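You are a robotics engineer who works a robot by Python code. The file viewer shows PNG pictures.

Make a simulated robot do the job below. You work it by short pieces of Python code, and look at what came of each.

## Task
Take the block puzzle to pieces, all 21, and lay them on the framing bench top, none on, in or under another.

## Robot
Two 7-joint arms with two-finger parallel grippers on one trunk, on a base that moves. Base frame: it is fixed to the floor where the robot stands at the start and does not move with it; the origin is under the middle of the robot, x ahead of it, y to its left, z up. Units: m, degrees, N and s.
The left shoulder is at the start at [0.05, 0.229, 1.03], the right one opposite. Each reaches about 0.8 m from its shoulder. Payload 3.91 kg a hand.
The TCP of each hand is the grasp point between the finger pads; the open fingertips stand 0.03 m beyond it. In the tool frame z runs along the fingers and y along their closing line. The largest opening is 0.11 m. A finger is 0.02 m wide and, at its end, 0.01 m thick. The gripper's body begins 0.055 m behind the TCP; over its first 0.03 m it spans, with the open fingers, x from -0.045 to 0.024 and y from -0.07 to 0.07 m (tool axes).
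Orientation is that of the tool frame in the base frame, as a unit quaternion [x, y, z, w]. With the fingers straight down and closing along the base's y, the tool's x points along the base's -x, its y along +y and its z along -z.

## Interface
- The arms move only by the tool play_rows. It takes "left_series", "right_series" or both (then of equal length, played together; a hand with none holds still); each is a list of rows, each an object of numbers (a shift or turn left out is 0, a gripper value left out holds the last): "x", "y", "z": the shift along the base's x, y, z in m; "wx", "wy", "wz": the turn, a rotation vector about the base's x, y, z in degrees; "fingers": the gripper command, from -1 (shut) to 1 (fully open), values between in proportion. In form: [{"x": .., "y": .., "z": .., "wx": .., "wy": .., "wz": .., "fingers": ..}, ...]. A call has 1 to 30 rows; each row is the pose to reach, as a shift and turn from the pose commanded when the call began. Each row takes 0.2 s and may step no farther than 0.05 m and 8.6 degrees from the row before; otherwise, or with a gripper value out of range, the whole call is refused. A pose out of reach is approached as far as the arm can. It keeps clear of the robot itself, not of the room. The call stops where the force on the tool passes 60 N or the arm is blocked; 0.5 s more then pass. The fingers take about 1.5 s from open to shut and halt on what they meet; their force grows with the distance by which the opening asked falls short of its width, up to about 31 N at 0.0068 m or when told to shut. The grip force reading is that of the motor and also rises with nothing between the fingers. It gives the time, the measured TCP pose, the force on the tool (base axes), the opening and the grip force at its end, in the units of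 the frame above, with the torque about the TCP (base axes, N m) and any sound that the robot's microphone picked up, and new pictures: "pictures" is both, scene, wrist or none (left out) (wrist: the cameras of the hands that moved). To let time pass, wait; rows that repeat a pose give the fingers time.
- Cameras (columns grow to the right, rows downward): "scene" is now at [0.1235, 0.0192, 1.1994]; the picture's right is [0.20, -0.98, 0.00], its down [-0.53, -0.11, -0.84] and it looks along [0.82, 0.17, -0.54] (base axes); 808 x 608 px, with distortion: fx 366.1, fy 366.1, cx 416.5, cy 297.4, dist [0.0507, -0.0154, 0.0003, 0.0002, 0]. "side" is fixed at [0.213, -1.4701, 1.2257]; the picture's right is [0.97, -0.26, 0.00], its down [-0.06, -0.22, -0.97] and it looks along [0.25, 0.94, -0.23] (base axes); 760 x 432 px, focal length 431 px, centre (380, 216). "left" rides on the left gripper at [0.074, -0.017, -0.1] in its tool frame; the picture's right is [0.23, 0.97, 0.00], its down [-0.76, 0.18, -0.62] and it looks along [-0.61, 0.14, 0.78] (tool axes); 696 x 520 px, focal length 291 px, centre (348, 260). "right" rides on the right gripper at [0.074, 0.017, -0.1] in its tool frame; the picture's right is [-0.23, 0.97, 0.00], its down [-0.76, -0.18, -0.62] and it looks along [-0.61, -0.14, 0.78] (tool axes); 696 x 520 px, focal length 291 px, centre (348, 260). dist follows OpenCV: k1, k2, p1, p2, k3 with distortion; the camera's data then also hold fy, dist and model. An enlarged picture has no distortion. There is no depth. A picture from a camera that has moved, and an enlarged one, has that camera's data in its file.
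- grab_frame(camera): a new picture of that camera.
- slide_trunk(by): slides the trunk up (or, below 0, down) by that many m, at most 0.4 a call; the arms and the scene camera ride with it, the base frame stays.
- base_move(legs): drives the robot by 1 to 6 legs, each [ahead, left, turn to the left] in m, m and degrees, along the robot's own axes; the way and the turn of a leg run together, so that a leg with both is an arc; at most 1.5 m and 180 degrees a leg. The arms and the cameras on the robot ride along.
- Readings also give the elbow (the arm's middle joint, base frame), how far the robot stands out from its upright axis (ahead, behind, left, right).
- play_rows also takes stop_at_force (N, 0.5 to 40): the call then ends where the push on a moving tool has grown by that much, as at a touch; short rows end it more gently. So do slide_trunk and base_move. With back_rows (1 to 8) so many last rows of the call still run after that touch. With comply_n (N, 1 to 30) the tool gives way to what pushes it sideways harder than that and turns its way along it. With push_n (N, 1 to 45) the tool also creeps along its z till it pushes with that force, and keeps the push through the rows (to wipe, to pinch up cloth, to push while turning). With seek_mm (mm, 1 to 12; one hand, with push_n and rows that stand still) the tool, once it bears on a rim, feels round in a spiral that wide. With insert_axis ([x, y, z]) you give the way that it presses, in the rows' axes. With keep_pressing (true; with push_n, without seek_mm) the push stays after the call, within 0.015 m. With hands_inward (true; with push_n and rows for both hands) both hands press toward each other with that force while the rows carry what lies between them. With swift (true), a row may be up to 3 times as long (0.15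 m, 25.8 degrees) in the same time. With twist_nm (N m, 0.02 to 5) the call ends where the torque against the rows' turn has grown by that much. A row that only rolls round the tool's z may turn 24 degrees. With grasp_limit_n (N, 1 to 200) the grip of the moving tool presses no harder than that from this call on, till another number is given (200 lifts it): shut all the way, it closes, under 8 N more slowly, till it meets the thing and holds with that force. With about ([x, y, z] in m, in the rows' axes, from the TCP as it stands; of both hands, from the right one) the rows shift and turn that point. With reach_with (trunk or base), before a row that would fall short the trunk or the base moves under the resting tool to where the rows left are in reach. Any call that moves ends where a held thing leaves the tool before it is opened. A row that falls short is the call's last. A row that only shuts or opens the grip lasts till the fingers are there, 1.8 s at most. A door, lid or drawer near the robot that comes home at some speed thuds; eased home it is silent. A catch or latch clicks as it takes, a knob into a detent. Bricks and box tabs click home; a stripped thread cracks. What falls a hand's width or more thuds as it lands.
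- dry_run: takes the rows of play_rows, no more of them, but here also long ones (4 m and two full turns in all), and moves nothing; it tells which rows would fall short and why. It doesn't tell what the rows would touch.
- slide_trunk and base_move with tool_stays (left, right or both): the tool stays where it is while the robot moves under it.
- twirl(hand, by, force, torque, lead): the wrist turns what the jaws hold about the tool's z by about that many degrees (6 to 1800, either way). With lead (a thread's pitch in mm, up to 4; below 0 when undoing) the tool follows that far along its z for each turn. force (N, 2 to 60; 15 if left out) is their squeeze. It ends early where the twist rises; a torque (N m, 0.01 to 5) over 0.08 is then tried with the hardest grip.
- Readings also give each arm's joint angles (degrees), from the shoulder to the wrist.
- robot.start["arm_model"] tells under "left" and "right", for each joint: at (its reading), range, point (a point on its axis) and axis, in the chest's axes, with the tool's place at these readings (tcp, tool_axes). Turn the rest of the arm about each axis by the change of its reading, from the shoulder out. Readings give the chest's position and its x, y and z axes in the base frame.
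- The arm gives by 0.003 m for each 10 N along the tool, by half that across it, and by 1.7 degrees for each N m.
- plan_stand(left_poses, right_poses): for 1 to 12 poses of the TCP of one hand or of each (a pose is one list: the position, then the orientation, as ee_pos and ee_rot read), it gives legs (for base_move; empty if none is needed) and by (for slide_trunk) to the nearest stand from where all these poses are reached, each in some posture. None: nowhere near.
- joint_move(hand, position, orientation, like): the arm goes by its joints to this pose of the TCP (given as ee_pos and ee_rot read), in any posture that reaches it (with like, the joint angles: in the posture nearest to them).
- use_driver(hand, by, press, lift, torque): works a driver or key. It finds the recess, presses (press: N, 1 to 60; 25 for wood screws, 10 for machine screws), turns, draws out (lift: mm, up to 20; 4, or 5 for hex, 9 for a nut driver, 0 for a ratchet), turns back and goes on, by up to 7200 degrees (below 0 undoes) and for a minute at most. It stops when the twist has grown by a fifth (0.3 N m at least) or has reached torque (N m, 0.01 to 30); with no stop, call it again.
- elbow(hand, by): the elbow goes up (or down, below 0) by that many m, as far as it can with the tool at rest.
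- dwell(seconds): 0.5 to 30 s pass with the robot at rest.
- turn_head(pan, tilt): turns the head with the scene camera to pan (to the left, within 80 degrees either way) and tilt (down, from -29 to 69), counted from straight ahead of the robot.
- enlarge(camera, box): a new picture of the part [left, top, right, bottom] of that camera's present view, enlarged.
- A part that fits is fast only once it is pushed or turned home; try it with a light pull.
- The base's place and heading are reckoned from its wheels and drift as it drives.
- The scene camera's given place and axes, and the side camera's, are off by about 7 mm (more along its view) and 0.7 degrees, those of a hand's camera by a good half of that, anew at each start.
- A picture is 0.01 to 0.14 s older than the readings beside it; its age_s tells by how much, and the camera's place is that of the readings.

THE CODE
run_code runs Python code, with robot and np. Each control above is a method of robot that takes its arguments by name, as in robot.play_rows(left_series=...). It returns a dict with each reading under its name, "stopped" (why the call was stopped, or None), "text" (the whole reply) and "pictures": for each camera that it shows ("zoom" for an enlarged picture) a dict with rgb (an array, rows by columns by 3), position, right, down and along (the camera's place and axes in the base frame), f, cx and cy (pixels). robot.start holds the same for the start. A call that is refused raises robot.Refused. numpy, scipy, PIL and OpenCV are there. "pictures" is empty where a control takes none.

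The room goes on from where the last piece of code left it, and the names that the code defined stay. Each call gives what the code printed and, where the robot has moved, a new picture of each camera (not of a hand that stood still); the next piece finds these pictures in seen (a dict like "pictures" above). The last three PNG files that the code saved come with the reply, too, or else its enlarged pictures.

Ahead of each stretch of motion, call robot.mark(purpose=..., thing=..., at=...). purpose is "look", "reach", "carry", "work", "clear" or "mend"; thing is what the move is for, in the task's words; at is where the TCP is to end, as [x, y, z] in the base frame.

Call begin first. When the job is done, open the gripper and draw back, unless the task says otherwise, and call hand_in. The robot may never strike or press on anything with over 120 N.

Request:
begin()

```text
The code runs in /workdir/runs/start0.
time_s: 0.0
left_ee_pos: [0.38, 0.2924, 1.0945]
left_ee_rot: [0.0, 1.0, 0.0, 0.0]
left_wrist_force: [0.4, -0.2, -0.4]
left_ft_torque: [0.0, -0.02, 0.03]
left_width: 0.1101
left_gripper_force: 0.1
left_joint angles: [-15.6, 133.3, 38.7, 100.6, 134.1, -96.0, 33.9]
left_elbow: [0.1239, 0.4465, 1.2387]
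right_ee_pos: [0.3405, -0.0952, 1.0607]
right_ee_rot: [0.0, 1.0, 0.0, 0.0]
right_wrist_force: [0.3, 0.1, -0.3]
right_ft_torque: [0.02, 0.01, 0.03]
right_width: 0.1102
right_gripper_force: 0.0
right_joint angles: [105.9, 28.9, -64.7, 108.9, -63.9, 115.2, -90.9]
right_elbow: [0.3212, -0.3628, 1.1154]
trunk travel left (down, up): [-0.25, 0.253]
robot x, y, heading: [0.0, -0.0026, 0.0]
stands out: [0.426, 0.295, 0.521, 0.43]
chest position: [-0.0008, -0.0005, 1.0303]
chest axes: [[1.0, 0.0, 0.0], [0.0, 1.0, 0.0], [0.0, 0.0, 1.0]]
head pan, tilt: [11.5, 32.7]
at 0 s; pictures: scene, right, left, side
```

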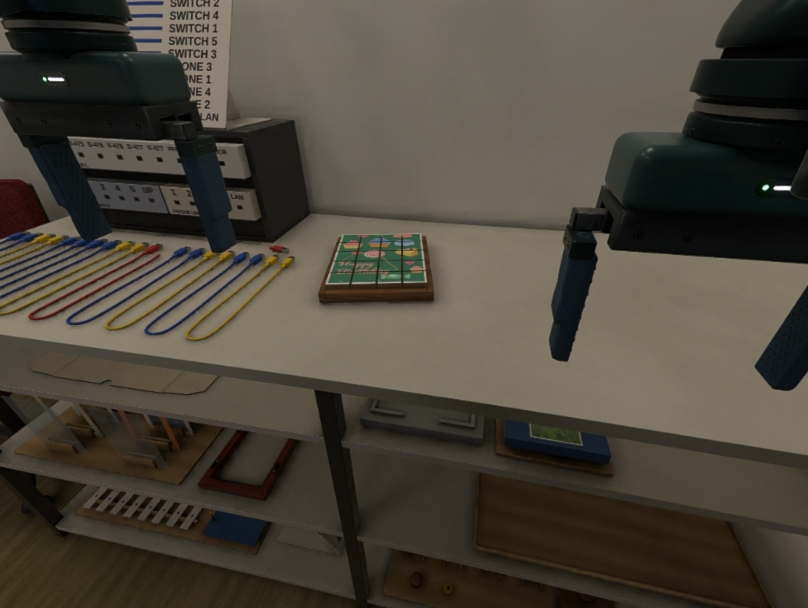

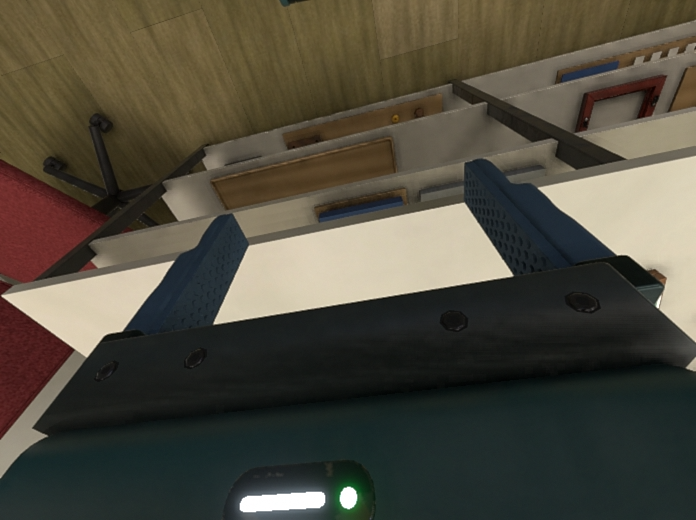

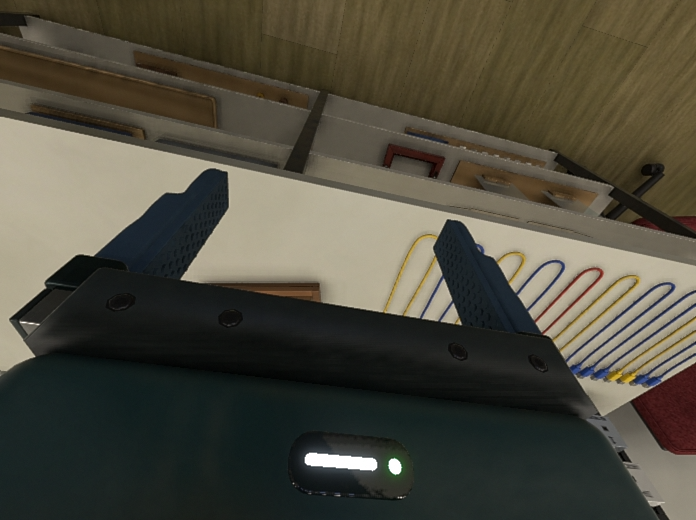

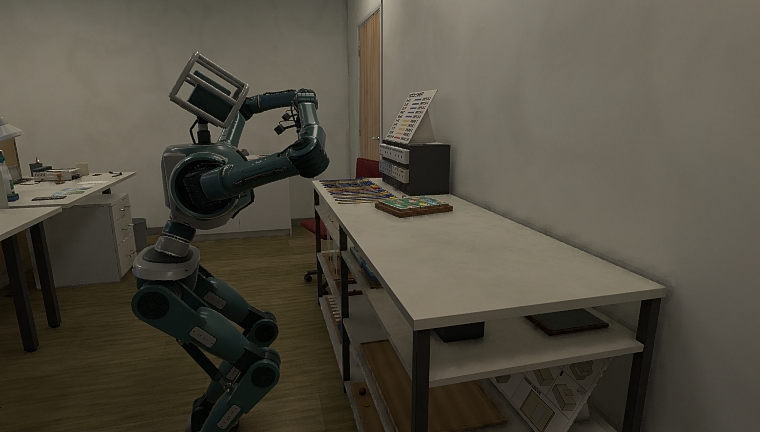

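```python
print(robot.start.keys())
r=robot.enlarge(camera="scene", box=[300,215,450,320])
from PIL import Image
z=r['pictures']['zoom']; print({k:v for k,v in z.items() if k!='rgb'}, z['rgb'].shape)
Image.fromarray(z['rgb']).save('z1.png')
z1=z
r=robot.enlarge(camera="side", box=[360,180,470,240])
z=r['pictures']['zoom']; print({k:v for k,v in z.items() if k!='rgb'}, z['rgb'].shape)
Image.fromarray(z['rgb']).save('z2.png')
z2=z
print(robot.start['arm_model'])
print({k:v for k,v in robot.start['pictures']['scene'].items() if k!='rgb'})
```

```text
dict_keys(['stopped', 'text', 'time_s', 'left_ee_pos', 'left_ee_rot', 'left_wrist_force', 'left_ft_torque', 'left_width', 'left_gripper_force', 'left_joint angles', 'left_elbow', 'right_ee_pos', 'right_ee_rot', 'right_wrist_force', 'right_ft_torque', 'right_width', 'right_gripper_force', 'right_joint angles', 'right_elbow', 'trunk travel left (down, up)', 'robot x, y, heading', 'stands out', 'chest position', 'chest axes', 'head pan, tilt', 'pictures', 'arm_model'])
{'position': array([0.1235, 0.0192, 1.1994]), 'right': array([ 0.1996, -0.9799,  0.    ]), 'down': array([-0.5287, -0.1077, -0.842 ]), 'along': array([ 0.825 ,  0.1681, -0.5396]), 'f': 1980.1, 'cx': 626.8, 'cy': 465.8, 'age_s': 0.112} (609, 808, 3)
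{'position': array([ 0.213 , -1.4701,  1.2257]), 'right': array([ 0.9663, -0.2575,  0.    ]), 'down': array([-0.059 , -0.2215, -0.9734]), 'along': array([ 0.2507,  0.9405, -0.2293]), 'f': 2978.8, 'cx': 138.2, 'cy': 257.5, 'age_s': 0.127} (432, 760, 3)
{'left': {'at': [-15.56, 133.25, 38.73, 100.59, 134.06, -96.0, 33.9], 'range': [[-66.0, 170.0], [-23.0, 147.0], [-147.0, 147.0], [2.0, 144.0], [-164.0, 164.0], [-115.0, 115.0], [-172.0, 172.0]], 'point': [[0.05, 0.1646, 0.0], [0.05, 0.229, 0.0], [0.0671, 0.2967, 0.0614], [0.1245, 0.4462, 0.2092], [0.2105, 0.4056, 0.2331], [0.3788, 0.2924, 0.2544], [0.3788, 0.2923, 0.1994]], 'axis': [[0.0, -1.0, 0.0], [0.9633, 0.0, -0.2683], [-0.1838, -0.7283, -0.6601], [0.4504, 0.5345, -0.7152], [-0.8251, 0.5553, -0.1045], [-0.5584, -0.8296, 0.0007], [0.0003, 0.0006, 1.0]], 'slides': [False, False, False, False, False, False, False], 'tcp': [0.3787, 0.2923, 0.0644], 'tool_axes': [[-1.0, 0.0009, 0.0003], [0.0009, 1.0, -0.0006], [-0.0003, -0.0006, -1.0]]}, 'right': {'at': [105.91, 28.9, -64.66, 108.87, -63.88, 115.16, -90.9], 'range': [[-66.0, 170.0], [-23.0, 147.0], [-147.0, 147.0], [2.0, 144.0], [-164.0, 164.0], [-115.0, 115.0], [-172.0, 172.0]], 'point': [[0.05, -0.1646, 0.0], [0.05, -0.229, 0.0], [0.1283, -0.2739, 0.0223], [0.3171, -0.363, 0.085], [0.3363, -0.2801, 0.1338], [0.3392, -0.0955, 0.2205], [0.3392, -0.0955, 0.1655]], 'axis': [[0.0, -1.0, 0.0], [0.2741, 0.0, -0.9617], [0.842, -0.4832, 0.24], [-0.4466, -0.3746, 0.8125], [0.0142, 0.905, 0.4251], [-0.9999, 0.0159, -0.0004], [0.0004, -0.0001, -1.0]], 'slides': [False, False, False, False, False, False, False], 'tcp': [0.3393, -0.0955, 0.0305], 'tool_axes': [[-1.0, 0.0002, -0.0004], [0.0002, 1.0, -0.0001], [0.0004, -0.0001, -1.0]]}}
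{'position': array([0.1235, 0.0192, 1.1994]), 'right': array([ 0.1996, -0.9799,  0.    ]), 'down': array([-0.5287, -0.1077, -0.842 ]), 'along': array([ 0.825 ,  0.1681, -0.5396]), 'f': 366.1, 'cx': 416.5, 'cy': 297.4, 'fy': 366.1, 'dist': array([ 0.0507, -0.0154,  0.0003,  0.0002,  0.    ]), 'model': 'radial', 'age_s': 0.112}
at 0 s; pictures: z1.png, z2.png
```

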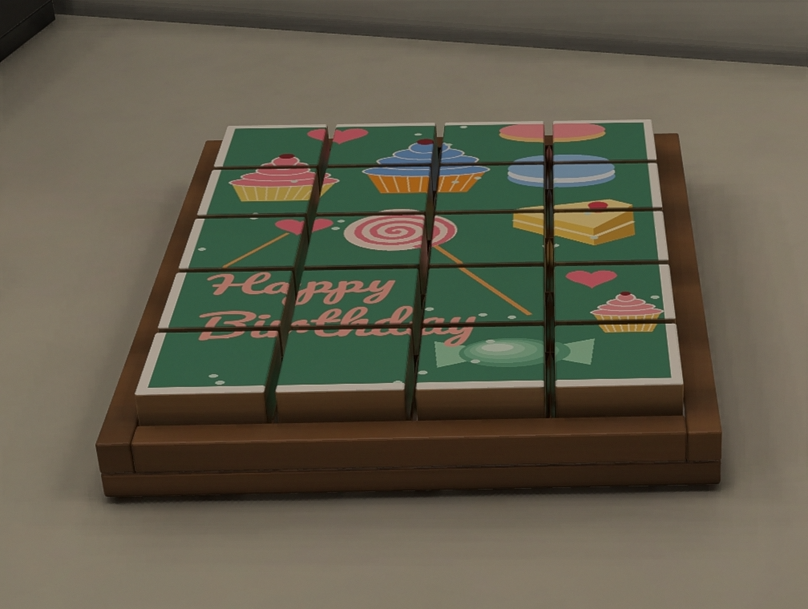

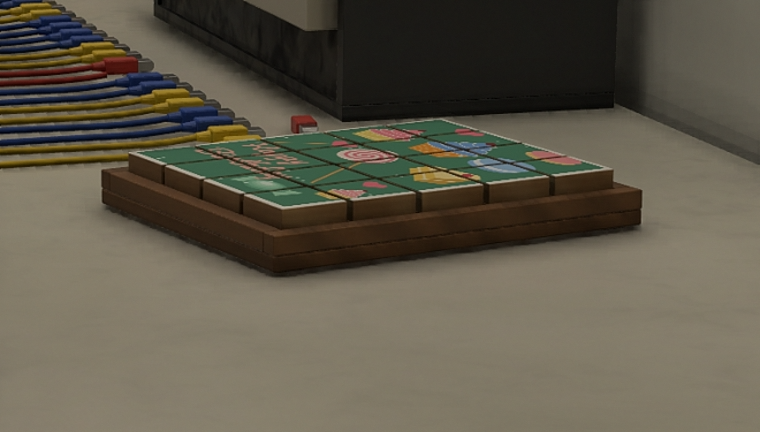

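```python
import cv2
def ray(c,u,v):
    if 'dist' in c and c.get('dist') is not None:
        K=np.array([[c['f'],0,c['cx']],[0,c.get('fy',c['f']),c['cy']],[0,0,1]])
        p=cv2.undistortPoints(np.array([[[u,v]]],float),K,np.array(c['dist'],float))[0,0]
        a,b=p
    else:
        a=(u-c['cx'])/c['f']; b=(v-c['cy'])/c['f']
    d=np.array(c['along'])+a*np.array(c['right'])+b*np.array(c['down'])
    return np.array(c['position'],float), d/np.linalg.norm(d)
def tri(*rs):
    A=np.zeros((3,3));b=np.zeros(3)
    for o,d in rs:
        M=np.eye(3)-np.outer(d,d);A+=M;b+=M@o
    p=np.linalg.solve(A,b)
    return p,[float(np.linalg.norm((np.eye(3)-np.outer(d,d))@(p-o))) for o,d in rs]
def onz(c,u,v,z):
    o,d=ray(c,u,v); return o+d*(z-o[2])/d[2]
def proj(c,P):
    P=np.atleast_2d(np.array(P,float))-np.array(c['position'])
    X=np.stack([P@np.array(c['right']),P@np.array(c['down']),P@np.array(c['along'])],1)
    if 'dist' in c and c.get('dist') is not None:
        K=np.array([[c['f'],0,c['cx']],[0,c.get('fy',c['f']),c['cy']],[0,0,1]])
        return cv2.projectPoints(X,np.zeros(3),np.zeros(3),K,np.array(c['dist'],float))[0][:,0]
    return np.stack([c['cx']+c['f']*X[:,0]/X[:,2],c['cy']+c['f']*X[:,1]/X[:,2]],1)
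np.set_printoptions(precision=4,suppress=True)
for n,a,b in [('FL',(135,394),(128,152)),('FR',(683,382),(283,208)),('BR',(651,120),(613,168)),('BL',(228,126),(441,118)),
  ('tray FL top',(96,445),(101,170)),('tray FR top',(722,431),(276,236)),('tray BR top',(678,134),(642,190)),('tray FL bot',(104,497),(103,206)),('tray FR bot',(720,485),(276,273))]:
    print(n,tri(ray(z1,*a),ray(z2,*b)))
def zoom(cam,box,name=None):
    r=robot.enlarge(camera=cam,box=list(box)); z=r['pictures']['zoom']
    if name: Image.fromarray(z['rgb']).save(name)
    return z
za=zoom('scene',[370,250,445,306],'a.png')
zb=zoom('scene',[312,250,387,306],'b.png')
zc=zoom('side',[385,192,455,232],'c.png')
```

```text
FL (array([0.6759, 0.3061, 0.8546]), [0.007647331120324039, 0.007647331120324132])
FR (array([0.7192, 0.12  , 0.8557]), [0.007131412573151986, 0.007131412573152261])
BR (array([0.9486, 0.1758, 0.8554]), [0.007472392764884458, 0.007472392764884585])
BL (array([0.9065, 0.3614, 0.8546]), [0.007822331568663382, 0.007822331568663472])
tray FL top (array([0.6605, 0.3156, 0.842 ]), [0.007758867625648446, 0.007758867625648388])
tray FR top (array([0.71  , 0.1043, 0.8432]), [0.007272230459489858, 0.007272230459489779])
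tray BR top (array([0.9638, 0.166 , 0.8429]), [0.007377108863509994, 0.007377108863509975])
tray FL bot (array([0.6621, 0.3168, 0.8188]), [0.007421687483408621, 0.007421687483408753])
tray FR bot (array([0.7099, 0.1044, 0.8213]), [0.007700176146500294, 0.007700176146500514])
at 0 s; pictures: a.png, b.png, c.png
```

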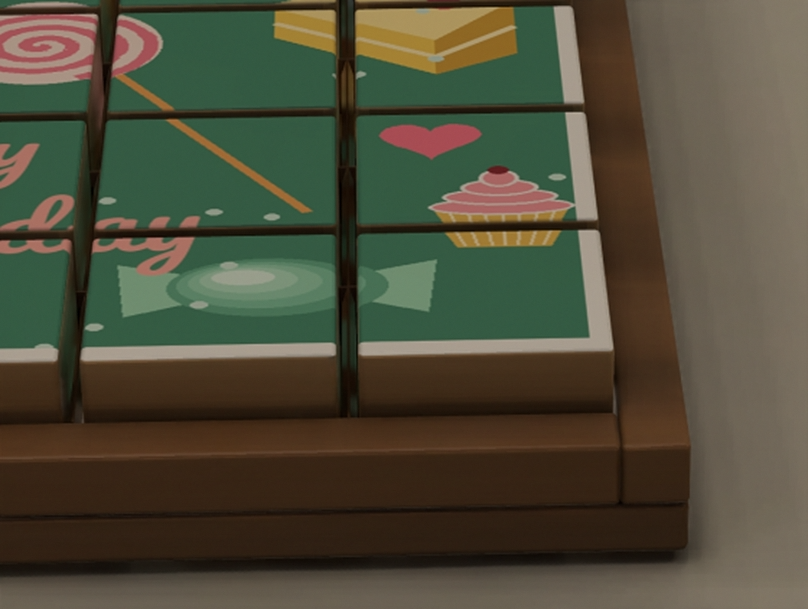

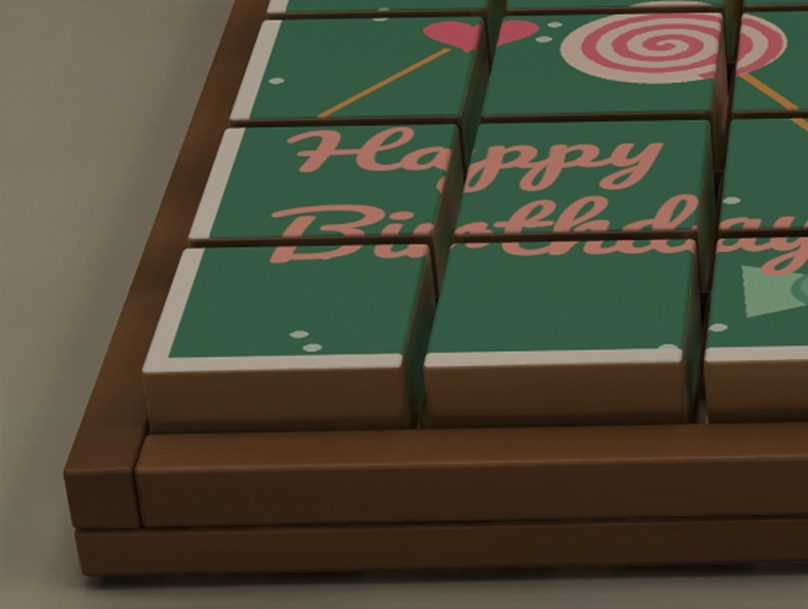

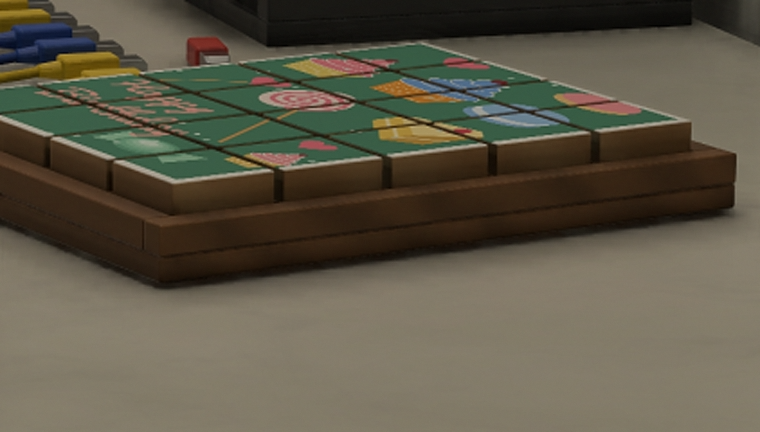

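```python
S0=robot.start['pictures']['scene']; D0=robot.start['pictures']['side']
for p in [(2,337),(200,366),(400,394),(600,422),(806,451),(312,214),(545,230),(806,262)]:
    print(p,onz(S0,*p,0.82))
for p in [(414,319),(666,288),(313,181),(450,194)]:
    print('side',p,onz(D0,*p,0.82))
print('cables',onz(S0,190,340,0.82),onz(S0,293,259,0.82),onz(S0,286,249,0.82),onz(S0,275,241,0.82),onz(S0,310,213,0.82))
zoom('side',[100,240,400,432],'a.png')
zoom('scene',[500,180,650,380],'b.png')
zoom('side',[0,100,240,300],'c.png')
from scipy.spatial.transform import Rotation as Rot
def Rdown(yaw):
    return Rot.from_euler('z',yaw,degrees=True)*Rot.from_quat([0,1,0,0])
for yaw in (13,103,-77):
    q=list(Rdown(yaw).as_quat())
    P=[[0.70,0.29,0.875],[0.74,0.15,0.875],[0.92,0.19,0.875],[0.89,0.33,0.875]]
    for h in ('left','right'):
        r=robot.plan_stand(**{h+'_poses':[p+q for p in P]})
        print(yaw,h,r['text'])
```

```text
(2, 337) [0.4577 0.7608 0.82  ]
(200, 366) [0.4575 0.4115 0.82  ]
(400, 394) [0.4611 0.1108 0.82  ]
(600, 422) [ 0.4683 -0.143   0.82  ]
(806, 451) [ 0.4757 -0.3597  0.82  ]
(312, 214) [1.0891 0.5308 0.82  ]
(545, 230) [ 1.0985 -0.1319  0.82  ]
(806, 262) [ 1.0121 -0.6618  0.82  ]
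side (414, 319) [ 0.4878 -0.7083  0.82  ]
side (666, 288) [ 1.126  -0.7116  0.82  ]
side (313, 181) [0.4973 1.2256 0.82  ]
side (450, 194) [1.1404 0.5852 0.82  ]
cables [0.5072 0.4679 0.82  ] [0.8064 0.4458 0.82  ] [0.852  0.4873 0.82  ] [0.8893 0.5366 0.82  ] [1.0958 0.5402 0.82  ]
13 left legs: [[0.15, 0.15, 0.0], [0.0, 0.0, -60.0]]
by: 0.0
13 right legs: [[0.15, 0.3, 0.0], [0.0, 0.0, 60.0]]
by: 0.0
103 left legs: [[0.15, 0.15, 0.0], [0.0, 0.0, -60.0]]
by: 0.0
103 right legs: [[0.15, 0.3, 0.0], [0.0, 0.0, 60.0]]
by: 0.0
-77 left legs: [[0.15, 0.15, 0.0], [0.0, 0.0, -60.0]]
by: 0.0
-77 right legs: [[0.15, 0.3, 0.0], [0.0, 0.0, 60.0]]
by: 0.0
at 0 s; pictures: scene, side, a.png, b.png, c.png
```

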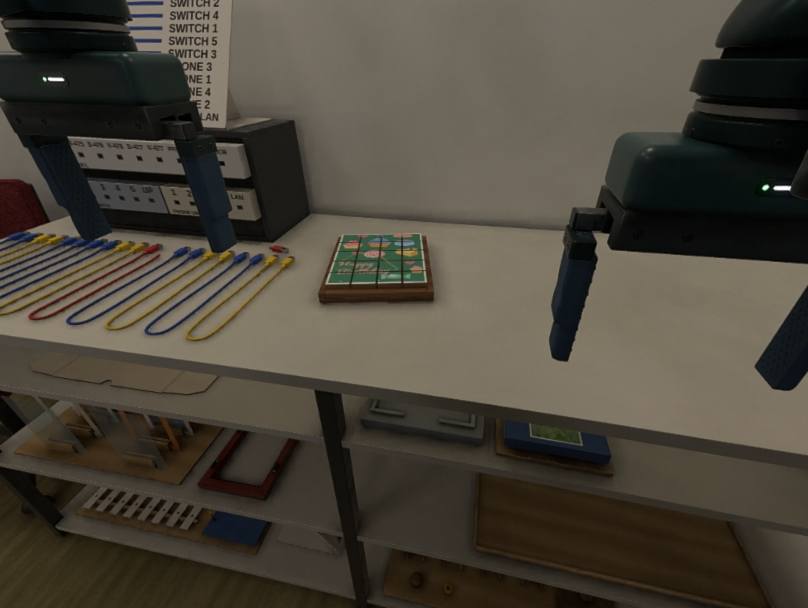

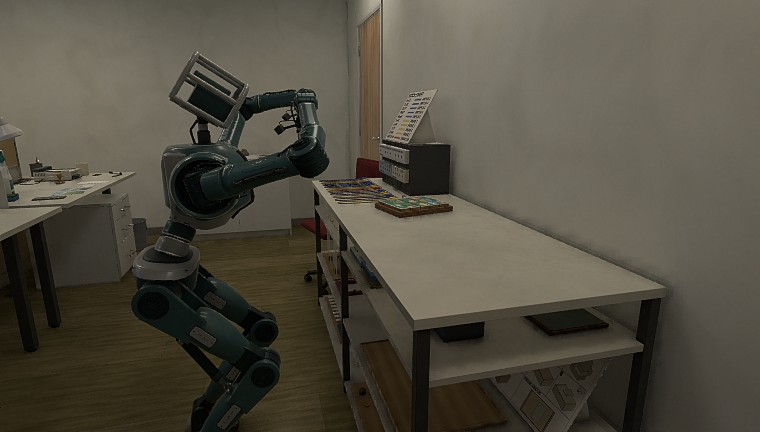

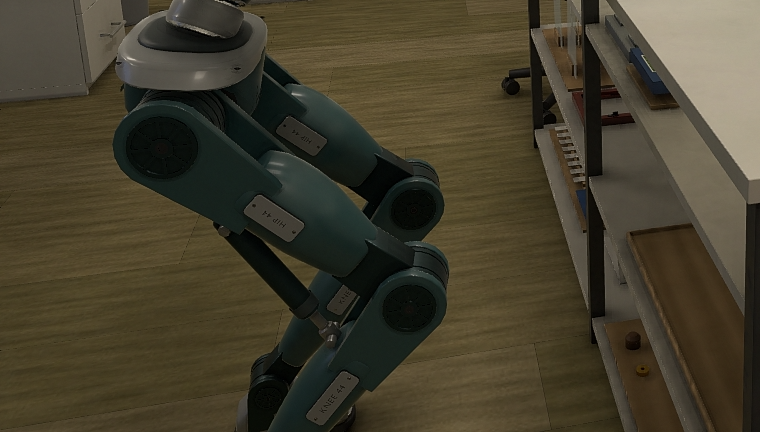

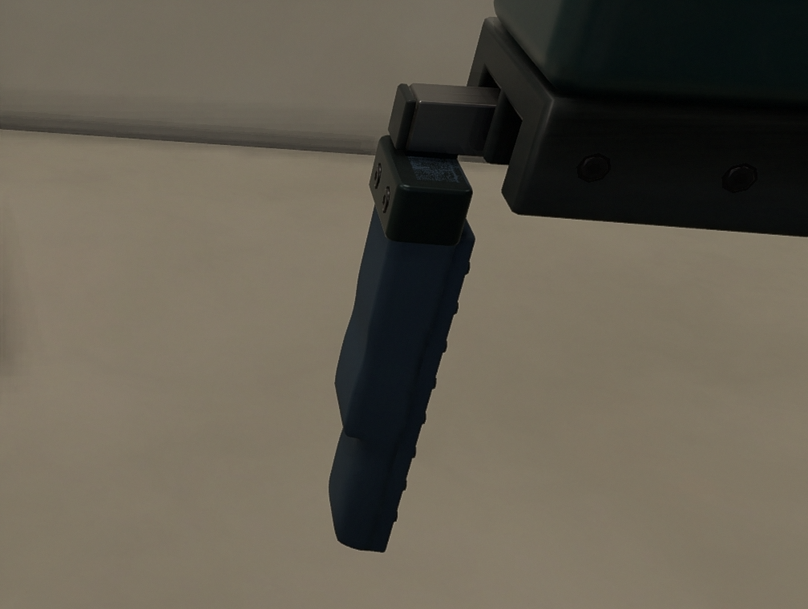

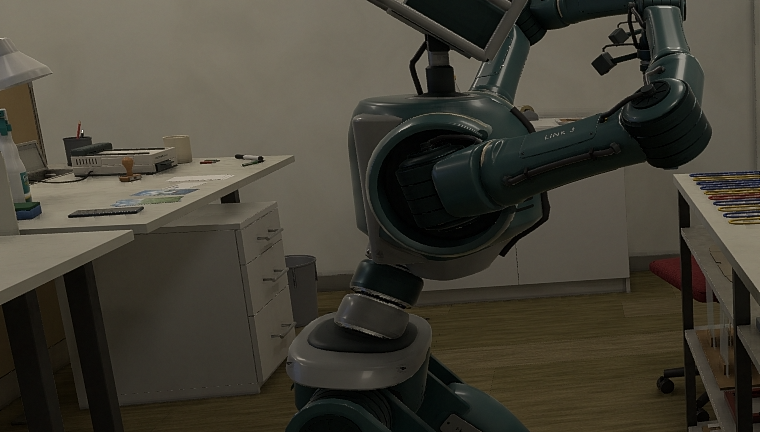

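```python
from scipy.optimize import least_squares
AM=robot.start['arm_model']['left']
q0=np.array(AM['at']); rng=np.array(AM['range']); pts=np.array(AM['point']); axs=np.array(AM['axis']); axs/=np.linalg.norm(axs,axis=1)[:,None]
T0=np.array(AM['tcp']); Rt0=Rot.from_matrix(np.array(AM['tool_axes']).T).as_matrix()
def rodr(a,t):
    K=np.array([[0,-a[2],a[1]],[a[2],0,-a[0]],[-a[1],a[0],0]]);return np.eye(3)+np.sin(t)*K+(1-np.cos(t))*K@K
def fk(q):
    R=np.eye(3);t=np.zeros(3);el=None
    for i in range(7):
        Ri=rodr(axs[i],np.radians(q[i]-q0[i]))
        if i==3: el=R@pts[3]+t
        t=R@(pts[i]-Ri@pts[i])+t; R=R@Ri
    return R@T0+t,R@Rt0,el
def ik(p,R,qi):
    def f(q):
        P,Q,el=fk(q)
        return np.r_[(P-p)*1000,Rot.from_matrix(Q@R.T).as_rotvec()*200,(q-qi)*0.002]
    s=least_squares(f,np.clip(qi,rng[:,0]+3.1,rng[:,1]-3.1),bounds=(rng[:,0]+3,rng[:,1]-3),max_nfev=60)
    return s.x,np.linalg.norm(s.fun[:6])
def test(bx,by,th,cz,poses,verbose=True):
    Rb=Rot.from_euler('z',th,degrees=True).as_matrix(); q=q0.copy()
    for p,yaw in poses:
        q,e=ik(Rb.T@(np.array(p)-[bx,by,cz]),Rb.T@Rdown(yaw).as_matrix(),q)
        el=Rb@fk(q)[2]+[bx,by,cz]
        print(p,yaw,'err %.1f'%e,np.round(q).astype(int),np.round(el,2))
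for yaw2 in (-77,103):
  poses=[([0.70,0.29,0.875],13),([0.70,0.29,0.875],yaw2),([0.89,0.335,0.875],yaw2),([0.93,0.19,0.875],yaw2),([0.93,0.19,0.875],13),([0.89,0.335,0.875],13),([0.85,0.0,0.87],13),([0.78,-0.22,0.87],13),([0.56,-0.22,0.87],13),([0.56,-0.22,0.87],yaw2),([0.56,0.05,0.87],yaw2),([0.56,0.05,0.87],13)]
  for st in [(0.16,0.03,-55,1.08)]:
    print(st); test(*st,poses)
for p in [(281,372),(279,330)]:
    o,d=ray(D0,*p)
    for y in (-0.12,0.12): print(p,o+d*(y-o[1])/d[1])
```

```text
(0.16, 0.03, -55, 1.08)
[0.7, 0.29, 0.875] 13 err 0.0 [ 44 139 -86 114 114 -53  36] [0.47 0.37 1.24]
[0.7, 0.29, 0.875] -77 err 0.0 [ 61 138 -88 114 103 -66 -49] [0.45 0.4  1.18]
[0.89, 0.335, 0.875] -77 err 0.0 [ 63 106 -81  56 106 -80 -72] [0.59 0.34 1.11]
[0.93, 0.19, 0.875] -77 err 0.0 [ 71  89 -74  56  92 -87 -56] [0.64 0.28 1.08]
[0.93, 0.19, 0.875] 13 err 0.0 [ 71  89 -74  56  92 -87  34] [0.64 0.28 1.08]
[0.89, 0.335, 0.875] 13 err 0.0 [ 72 105 -85  56 101 -83  18] [0.59 0.34 1.1 ]
[0.85, 0.0, 0.87] 13 err 0.0 [ 80  80 -82  81  89 -88  69] [0.66 0.24 1.07]
[0.78, -0.22, 0.87] 13 err 0.0 [ 84  48 -83  68  85 -91  88] [0.68 0.06 1.06]
[0.56, -0.22, 0.87] 13 err 0.0 [ 82  46 -84 109  85 -92 130] [0.68 0.06 1.05]
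[0.56, -0.22, 0.87] -77 err 0.0 [ 84  46 -86 109  86 -91  40] [0.68 0.06 1.06]
[0.56, 0.05, 0.87] -77 err 31.7 [ 89 102 -95 141  91 -88  17] [0.6  0.33 1.08]
[0.56, 0.05, 0.87] 13 err 31.7 [ 89 102 -95 141  91 -88 107] [0.6  0.33 1.08]
(0.16, 0.03, -55, 1.08)
[0.7, 0.29, 0.875] 13 err 0.0 [ 44 139 -86 114 114 -53  36] [0.47 0.37 1.24]
[0.7, 0.29, 0.875] 103 err 0.0 [ 16 141 -82 114 143 -35 106] [0.51 0.29 1.3 ]
[0.89, 0.335, 0.875] 103 err 0.0 [  8 112 -63  56 143 -65  97] [0.61 0.29 1.18]
[0.93, 0.19, 0.875] 103 err 0.0 [-27 112 -21  56 138 -67 114] [0.65 0.23 1.17]
[0.93, 0.19, 0.875] 13 err 0.0 [-21 106 -14  56 124 -71  29] [0.65 0.25 1.15]
[0.89, 0.335, 0.875] 13 err 0.0 [  6 112 -63  56 145 -64   6] [0.62 0.29 1.18]
[0.85, 0.0, 0.87] 13 err 0.0 [-38 113  13  81 114 -67  64] [0.66 0.21 1.17]
[0.78, -0.22, 0.87] 13 err 1.0 [-63 144  31  68 130 -64  79] [0.65 0.03 1.18]
[0.56, -0.22, 0.87] 13 err 0.0 [-59 144  46 109 108 -61 126] [0.65 0.03 1.2 ]
[0.56, -0.22, 0.87] 103 err 79.4 [-47 144  22 106 145 -42 169] [0.63 0.06 1.24]
[0.56, 0.05, 0.87] 103 err 33.5 [ -8 144 -31 141 127 -30 169] [0.56 0.19 1.32]
[0.56, 0.05, 0.87] 13 err 31.7 [ 45 105 -56 141  95 -77 106] [0.6  0.33 1.13]
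(281, 372) [ 0.2239 -0.12    0.3718]
(281, 372) [0.2259 0.12   0.22  ]
(279, 330) [ 0.2255 -0.12    0.5283]
(279, 330) [0.2277 0.12   0.4044]
at 0 s; pictures: none, as the robot has not moved
```

```python
# keep calibration pictures of the finger tips from the start pose
calR=zoom('scene',[520,290,620,365],None)
calL=zoom('scene',[170,190,270,265],None)
robot.mark(purpose="reach",thing="block puzzle",at=[0.616,-0.115,1.16])
r=robot.slide_trunk(by=0.07); print(r['text'])
r=robot.base_move(legs=[[0.133,0.1045,-55]]); print(r['text'])
r=robot.turn_head(pan=62,tilt=42); print(r['text'])
last=r
```

```text
time_s: 1.4
left_ee_pos: [0.3788, 0.2926, 1.1632]
left_ee_rot: [0.0, 1.0, 0.0, -0.001]
left_wrist_force: [0.6, 0.1, -0.2]
left_ft_torque: [-0.05, 0.02, -0.01]
left_width: 0.1101
left_gripper_force: 0.1
left_joint angles: [-15.7, 133.1, 38.8, 100.7, 133.9, -96.0, 34.0]
left_elbow: [0.125, 0.4497, 1.31]
right_ee_pos: [0.3396, -0.0958, 1.1296]
right_ee_rot: [0.0, 1.0, 0.0, 0.0]
right_wrist_force: [-0.7, -0.7, -0.4]
right_ft_torque: [0.02, 0.02, 0.01]
right_width: 0.1102
right_gripper_force: 0.0
right_joint angles: [105.9, 29.0, -64.8, 109.0, -63.9, 115.0, -90.9]
right_elbow: [0.3171, -0.3639, 1.184]
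trunk travel left (down, up): [-0.32, 0.183]
robot x, y, heading: [0.0, -0.0026, 0.0]
stands out: [0.426, 0.295, 0.522, 0.43]
chest position: [0.0004, 0.0006, 1.1007]
chest axes: [[1.0, 0.0, -0.0002], [0.0, 1.0, -0.0001], [0.0002, 0.0001, 1.0]]
head pan, tilt: [11.5, 32.7]
time_s: 4.4
left_ee_pos: [0.6171, -0.1059, 1.1636]
left_ee_rot: [0.457, 0.889, 0.001, 0.0]
left_wrist_force: [-0.1, 0.0, 0.2]
left_ft_torque: [0.03, 0.0, -0.04]
left_width: 0.1101
left_gripper_force: 0.0
left_joint angles: [-15.7, 133.2, 38.9, 100.7, 133.9, -96.0, 34.0]
left_elbow: [0.5997, 0.1878, 1.3082]
right_ee_pos: [0.2796, -0.3008, 1.1298]
right_ee_rot: [0.456, 0.89, 0.0, -0.001]
right_wrist_force: [0.6, -0.1, 0.4]
right_ft_torque: [0.0, -0.02, -0.03]
right_width: 0.1102
right_gripper_force: 0.1
right_joint angles: [105.9, 29.0, -64.7, 108.9, -63.8, 115.1, -90.9]
right_elbow: [0.0505, -0.4348, 1.1871]
trunk travel left (down, up): [-0.32, 0.183]
robot x, y, heading: [0.1587, 0.0332, -54.6]
stands out: [0.426, 0.295, 0.521, 0.43]
chest position: [0.16, 0.0308, 1.1014]
chest axes: [[0.5831, -0.8124, 0.0003], [0.8124, 0.5831, 0.0001], [-0.0002, 0.0002, 1.0]]
head pan, tilt: [11.5, 32.6]
time_s: 6.0
left_ee_pos: [0.6174, -0.1063, 1.1635]
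left_ee_rot: [0.457, 0.889, 0.001, 0.0]
left_wrist_force: [-0.5, -0.3, -0.1]
left_ft_torque: [0.01, 0.01, 0.0]
left_width: 0.1101
left_gripper_force: 0.0
left_joint angles: [-15.7, 133.1, 38.9, 100.7, 133.9, -96.0, 34.0]
left_elbow: [0.5997, 0.1878, 1.3082]
right_ee_pos: [0.2799, -0.301, 1.1298]
right_ee_rot: [0.456, 0.89, 0.0, -0.001]
right_wrist_force: [0.6, 0.3, 1.3]
right_ft_torque: [-0.01, 0.03, 0.02]
right_width: 0.1102
right_gripper_force: 0.2
right_joint angles: [105.9, 29.0, -64.7, 108.9, -63.8, 115.1, -90.9]
right_elbow: [0.0497, -0.4369, 1.1842]
trunk travel left (down, up): [-0.32, 0.183]
robot x, y, heading: [0.1589, 0.0331, -54.7]
stands out: [0.426, 0.295, 0.521, 0.43]
chest position: [0.1604, 0.0306, 1.1014]
chest axes: [[0.5828, -0.8126, 0.0], [0.8126, 0.5828, 0.0], [0.0, 0.0, 1.0]]
head pan, tilt: [62.0, 42.0]
at 6 s; pictures: scene, right, left, side, 017_zoom.png, 018_zoom.png
```

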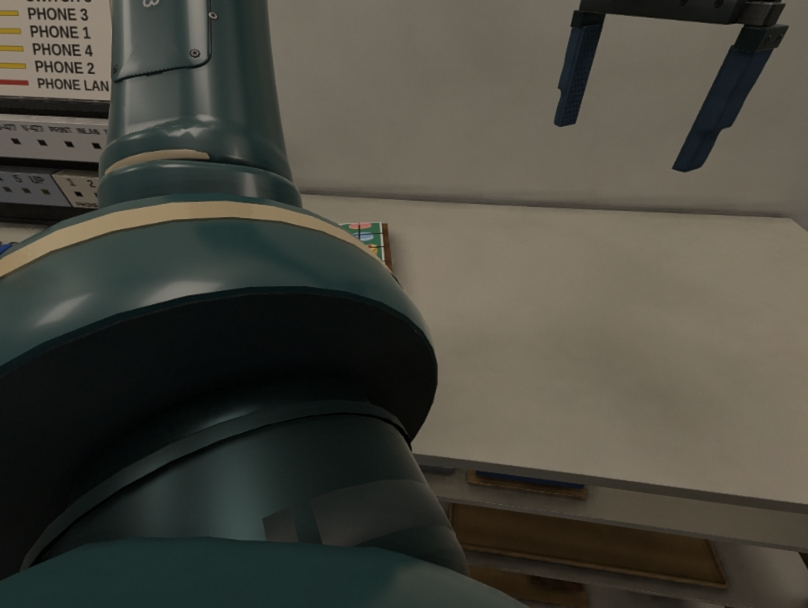

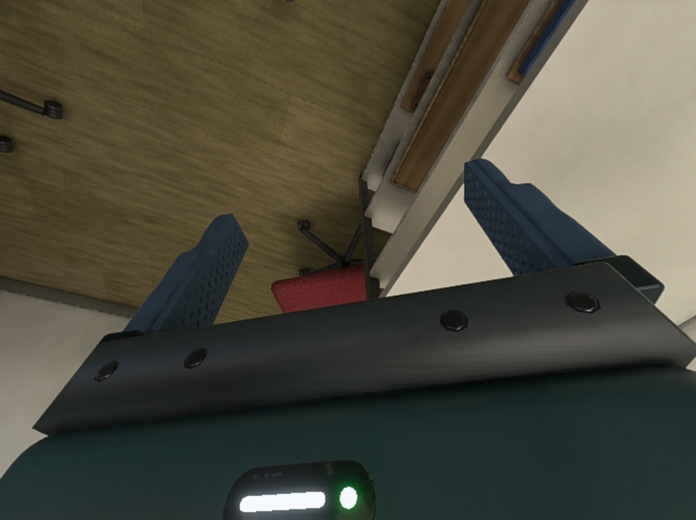

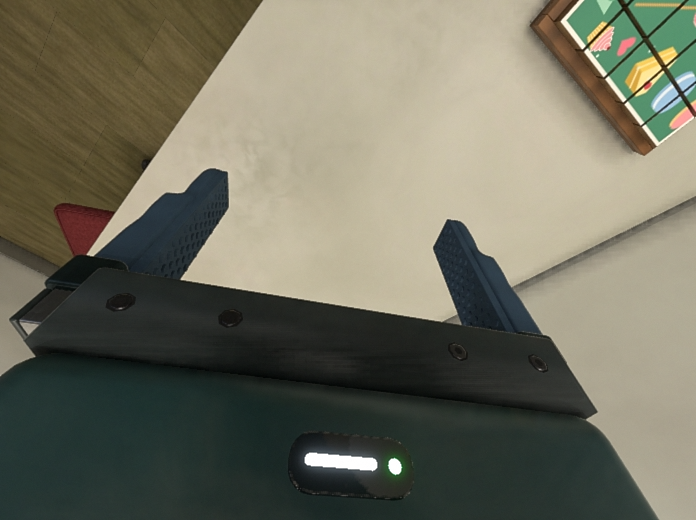

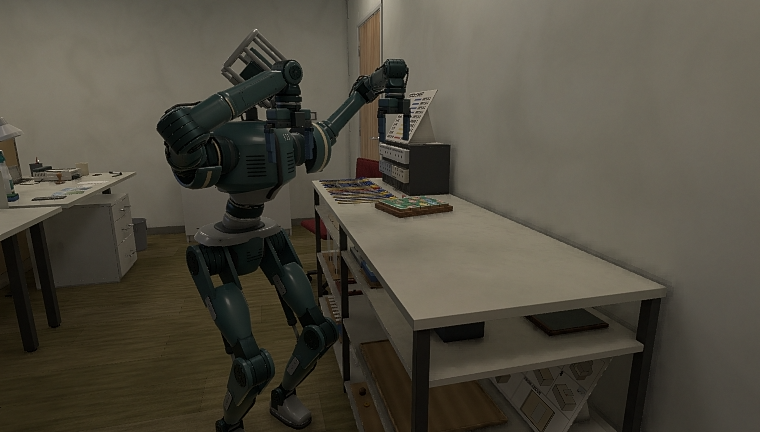

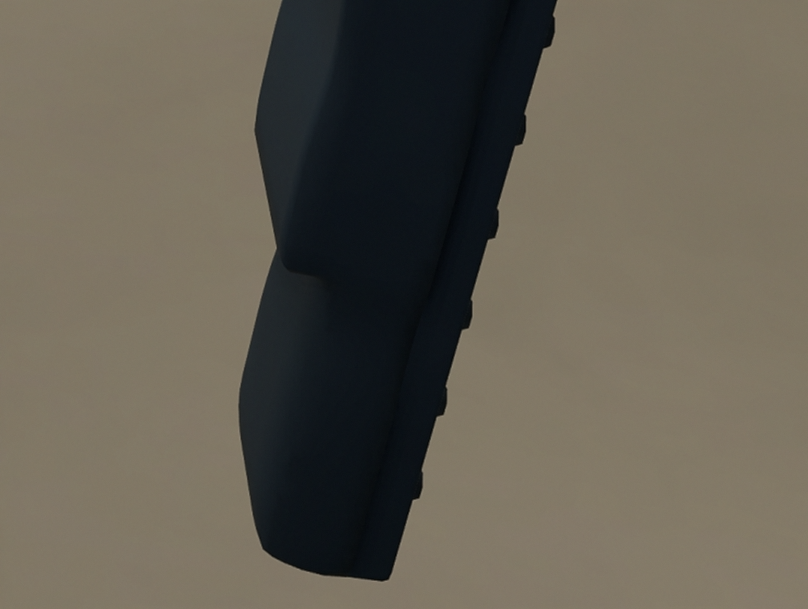

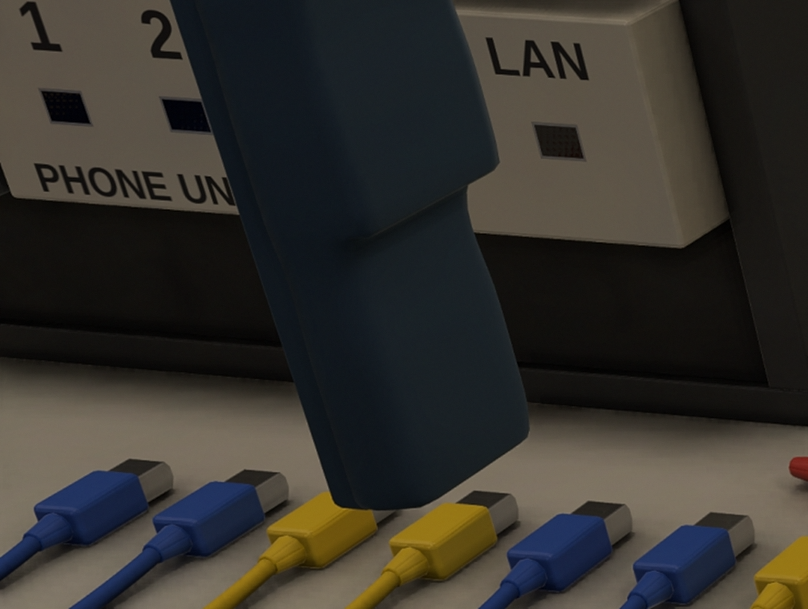

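```python
from scipy.interpolate import CubicSpline
views=[]
def yaw_of(q):
    M=Rot.from_quat(q).as_matrix(); return np.degrees(np.arctan2(-M[0,1],M[1,1]))
class St: pass
st=St(); st.p=np.array(last['left_ee_pos']); st.R=Rot.from_quat(last['left_ee_rot']); st.w=0.11; st.yaw=yaw_of(last['left_ee_rot'])
def fing(w): return float(np.clip(w/0.11*2-1,-1,1))
def mkrows(seq):
    rows=[]
    for p,yaw,w in seq:
        d=np.array(p)-st.p; rv=(Rdown(yaw)*st.R.inv()).as_rotvec(degrees=True)
        row=dict(x=float(d[0]),y=float(d[1]),z=float(d[2]),wx=float(rv[0]),wy=float(rv[1]),wz=float(rv[2]))
        if w is not None: row['fingers']=fing(w)
        rows.append(row)
    return rows
def play(seq,**kw):
    global last
    r=robot.play_rows(left_series=mkrows(seq),**kw); last=r
    if r['stopped']:
        st.p=np.array(r['left_ee_pos']); st.R=Rot.from_quat(r['left_ee_rot']); st.yaw=yaw_of(r['left_ee_rot'])
    else:
        st.p=np.array(seq[-1][0],float); st.R=Rdown(seq[-1][1]); st.yaw=seq[-1][1]
    ws=[s[2] for s in seq if s[2] is not None]
    if ws: st.w=ws[-1]
    return r
def brief(r):
    print('t',r['time_s'],'stop',r['stopped'],'pos',r['left_ee_pos'],'err mm',np.round((np.array(r['left_ee_pos'])-st.p)*1000,1),'yaw %.1f'%yaw_of(r['left_ee_rot']),'F',r['left_wrist_force'],'w',r['left_width'],'g',r['left_gripper_force'],'q',r['left_joint angles'])
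def line(p1,yaw1,w=None,vmax=0.04,amax=7.5,n=None):
    p0=st.p; L=np.linalg.norm(np.array(p1)-p0)
    if n is None: n=max(2,int(np.ceil(max(L/vmax,abs(yaw1-st.yaw)/amax)*1.5)))
    out=[]
    for i in range(1,n+1):
        t=i/n; s=t*t*(3-2*t)
        out.append((p0+(np.array(p1)-p0)*s,st.yaw+(yaw1-st.yaw)*s,w))
    return out
views.append(seen['left'])
print({k:v for k,v in seen['left'].items() if k!='rgb'})
for n,uv in [('tray FR top',(531,24)),('blk FR',(560,20)),('blk BR',(657,145))]:
    print(n,onz(seen['left'],*uv,0.855 if n[0]=='b' else 0.843))
vz0=zoom('left',[520,0,696,170],'a.png')
seq=[([0.735,0.195,0.98],-77,0.072),([0.735,0.195,0.875],-77,None),([0.92,0.24,0.875],-77,None),([0.93,0.19,0.875],13,None),([0.89,0.335,0.875],13,None),([0.89,0.335,0.875],-77,None),([0.70,0.29,0.875],-77,None),([0.70,0.29,0.875],13,None),([0.8,-0.2,0.87],13,None),([0.6,-0.2,0.87],-77,None),([0.62,0.03,0.87],-77,None)]
print(robot.dry_run(left_series=mkrows(seq))['text'])
```

```text
{'position': array([ 0.5607, -0.0571,  1.2649]), 'right': array([0.6585, 0.7526, 0.001 ]), 'down': array([ 0.5874, -0.5147,  0.6244]), 'along': array([ 0.4704, -0.4106, -0.7811]), 'f': 290.9, 'cx': 348.0, 'cy': 260.0, 'age_s': 0.113}
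tray FR top [0.6945 0.1004 0.843 ]
blk FR [0.708  0.1209 0.855 ]
blk BR [0.935  0.1793 0.855 ]
every row is in reach
at 6 s; pictures: scene, side, a.png
```

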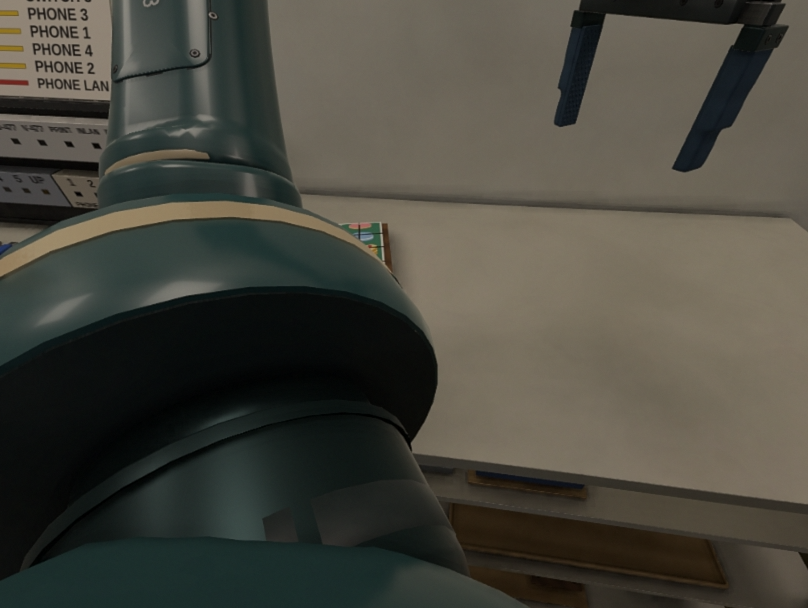

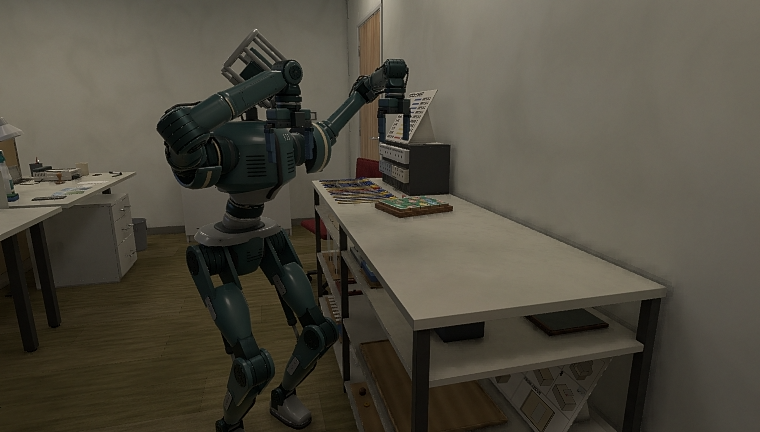

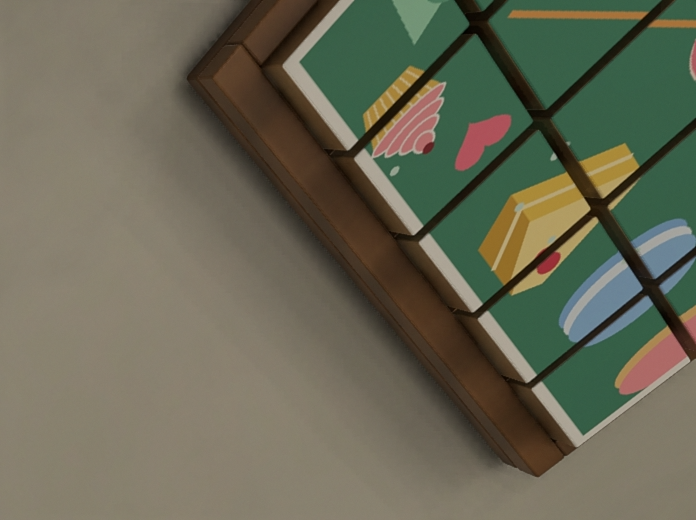

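```python
robot.mark(purpose="reach",thing="puzzle block",at=[0.71,0.194,0.98])
r=play(line([0.71,0.194,0.98],-75.8,0.074),pictures='wrist'); brief(r)
v1=robot.grab_frame(camera='left')['pictures']['left']
v1a=zoom('left',[200,0,560,270],'a.png')
```

```text
t 9.8 stop None pos [0.7112, 0.1937, 0.981] err mm [ 1.2 -0.3  1. ] yaw -75.6 F [0.2, -0.7, 0.5] w 0.074 g 0.0 q [60.8, 129.0, -64.2, 117.5, 107.0, -84.0, -29.5]
at 10 s; pictures: scene, left, side, a.png
```

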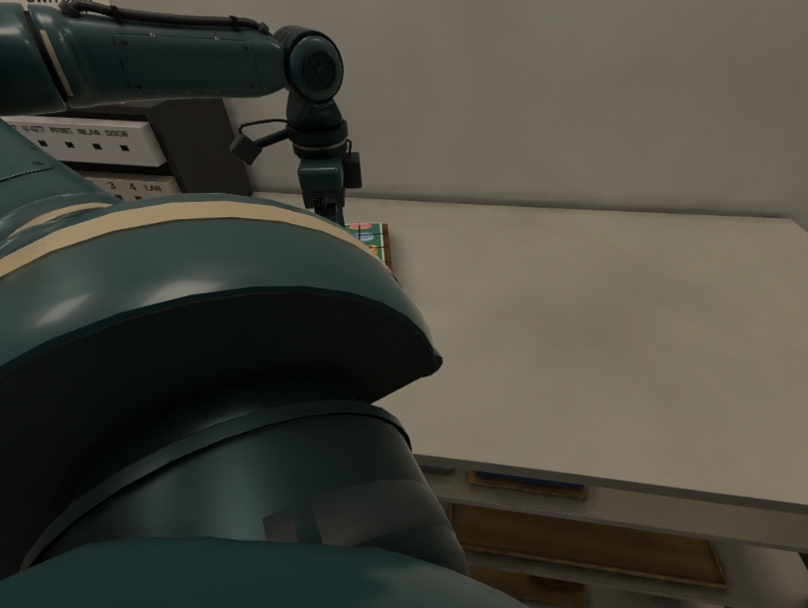

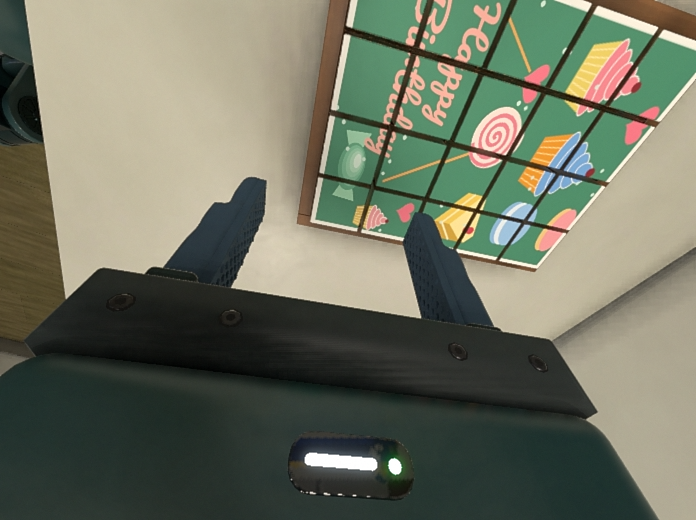

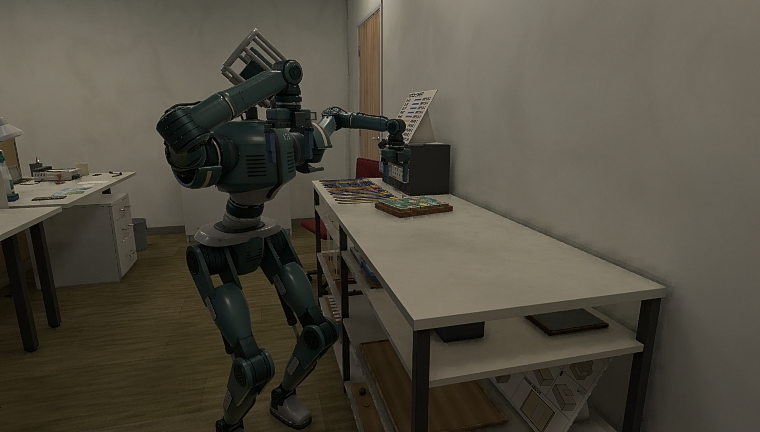

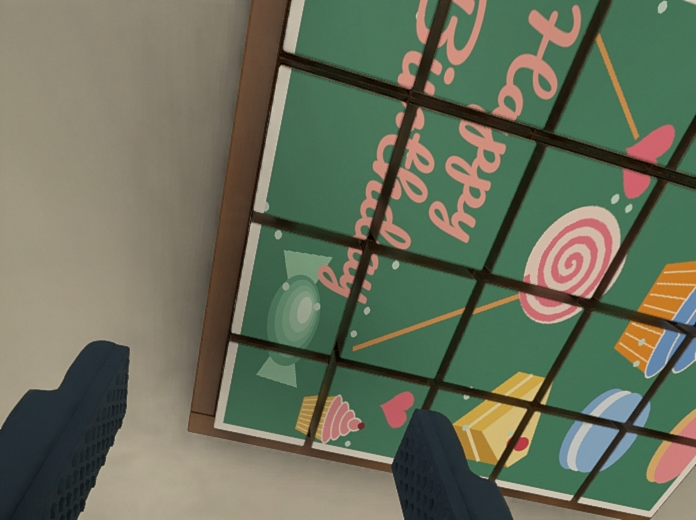

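```python
def toolpose(r): return np.array(r['left_ee_pos']),Rot.from_quat(r['left_ee_rot']).as_matrix()
def ortho(c,O,yaw,z,ur,vr,res=0.0004,cam=None):
    # image: right = +u (to the robot's right), up = +v (away)
    V=np.array([np.cos(np.radians(yaw)),np.sin(np.radians(yaw)),0]);U=np.array([V[1],-V[0],0])
    us=np.arange(ur[0],ur[1],res);vs=np.arange(vr[1],vr[0],-res)
    uu,vv=np.meshgrid(us,vs)
    P=np.array([O[0],O[1],z])+uu[...,None]*U+vv[...,None]*V
    px=proj(c,P.reshape(-1,3)).reshape(len(vs),len(us),2).astype(np.float32)
    return cv2.remap(c['rgb'],px[...,0],px[...,1],cv2.INTER_LINEAR)
tp,tR=toolpose(last); v1['tp']=tp; v1['tR']=tR; v1a['tp']=tp; v1a['tR']=tR
fz=[]
for box in ([230,160,300,212],[385,200,455,252]):
    z=zoom('left',box); im=z['rgb'].copy(); im=np.clip(im.astype(float)*1.5,0,255).astype(np.uint8)
    for sy in (-1,1):
        c=[[0.01,sy*0.037,0.03],[-0.01,sy*0.037,0.03],[-0.01,sy*0.047,0.03],[0.01,sy*0.047,0.03],[0.01,sy*0.037,0.03],[0.01,sy*0.037,0.01]]
        px=proj(z,tp+np.array(c)@tR.T); print(px)
        cv2.polylines(im,[px.round().astype(np.int32)],False,(255,0,0),1)
    fz.append(im)
Image.fromarray(np.hstack(fz)).save('a.png')
O=[0.708,0.121]
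a=ortho(v1,O,14.4,0.855,(-0.21,0.03),(-0.03,0.26)); b=ortho(vz0,O,14.4,0.855,(-0.21,0.03),(-0.03,0.26))
Image.fromarray(np.hstack([a,b])).save('b.png')
```

```text
[[472.7172 227.4024]
 [441.3018 583.9895]
 [244.2679 545.1197]
 [258.4228 181.3418]
 [472.7172 227.4024]
 [382.5259 424.9086]]
[[1930.6969  540.7814]
 [1790.7594  850.2035]
 [1959.6561  883.5226]
 [2111.9938  579.7495]
 [1930.6969  540.7814]
 [2019.8853  759.6262]]
[[-1068.4828  -170.2976]
 [-1099.8982   186.2895]
 [-1296.9321   147.4197]
 [-1282.7772  -216.3582]
 [-1068.4828  -170.2976]
 [-1158.6741    27.2086]]
[[389.4969 143.0814]
 [249.5594 452.5035]
 [418.4561 485.8226]
 [570.7938 182.0495]
 [389.4969 143.0814]
 [478.6853 361.9262]]
at 10 s; pictures: a.png, b.png
```

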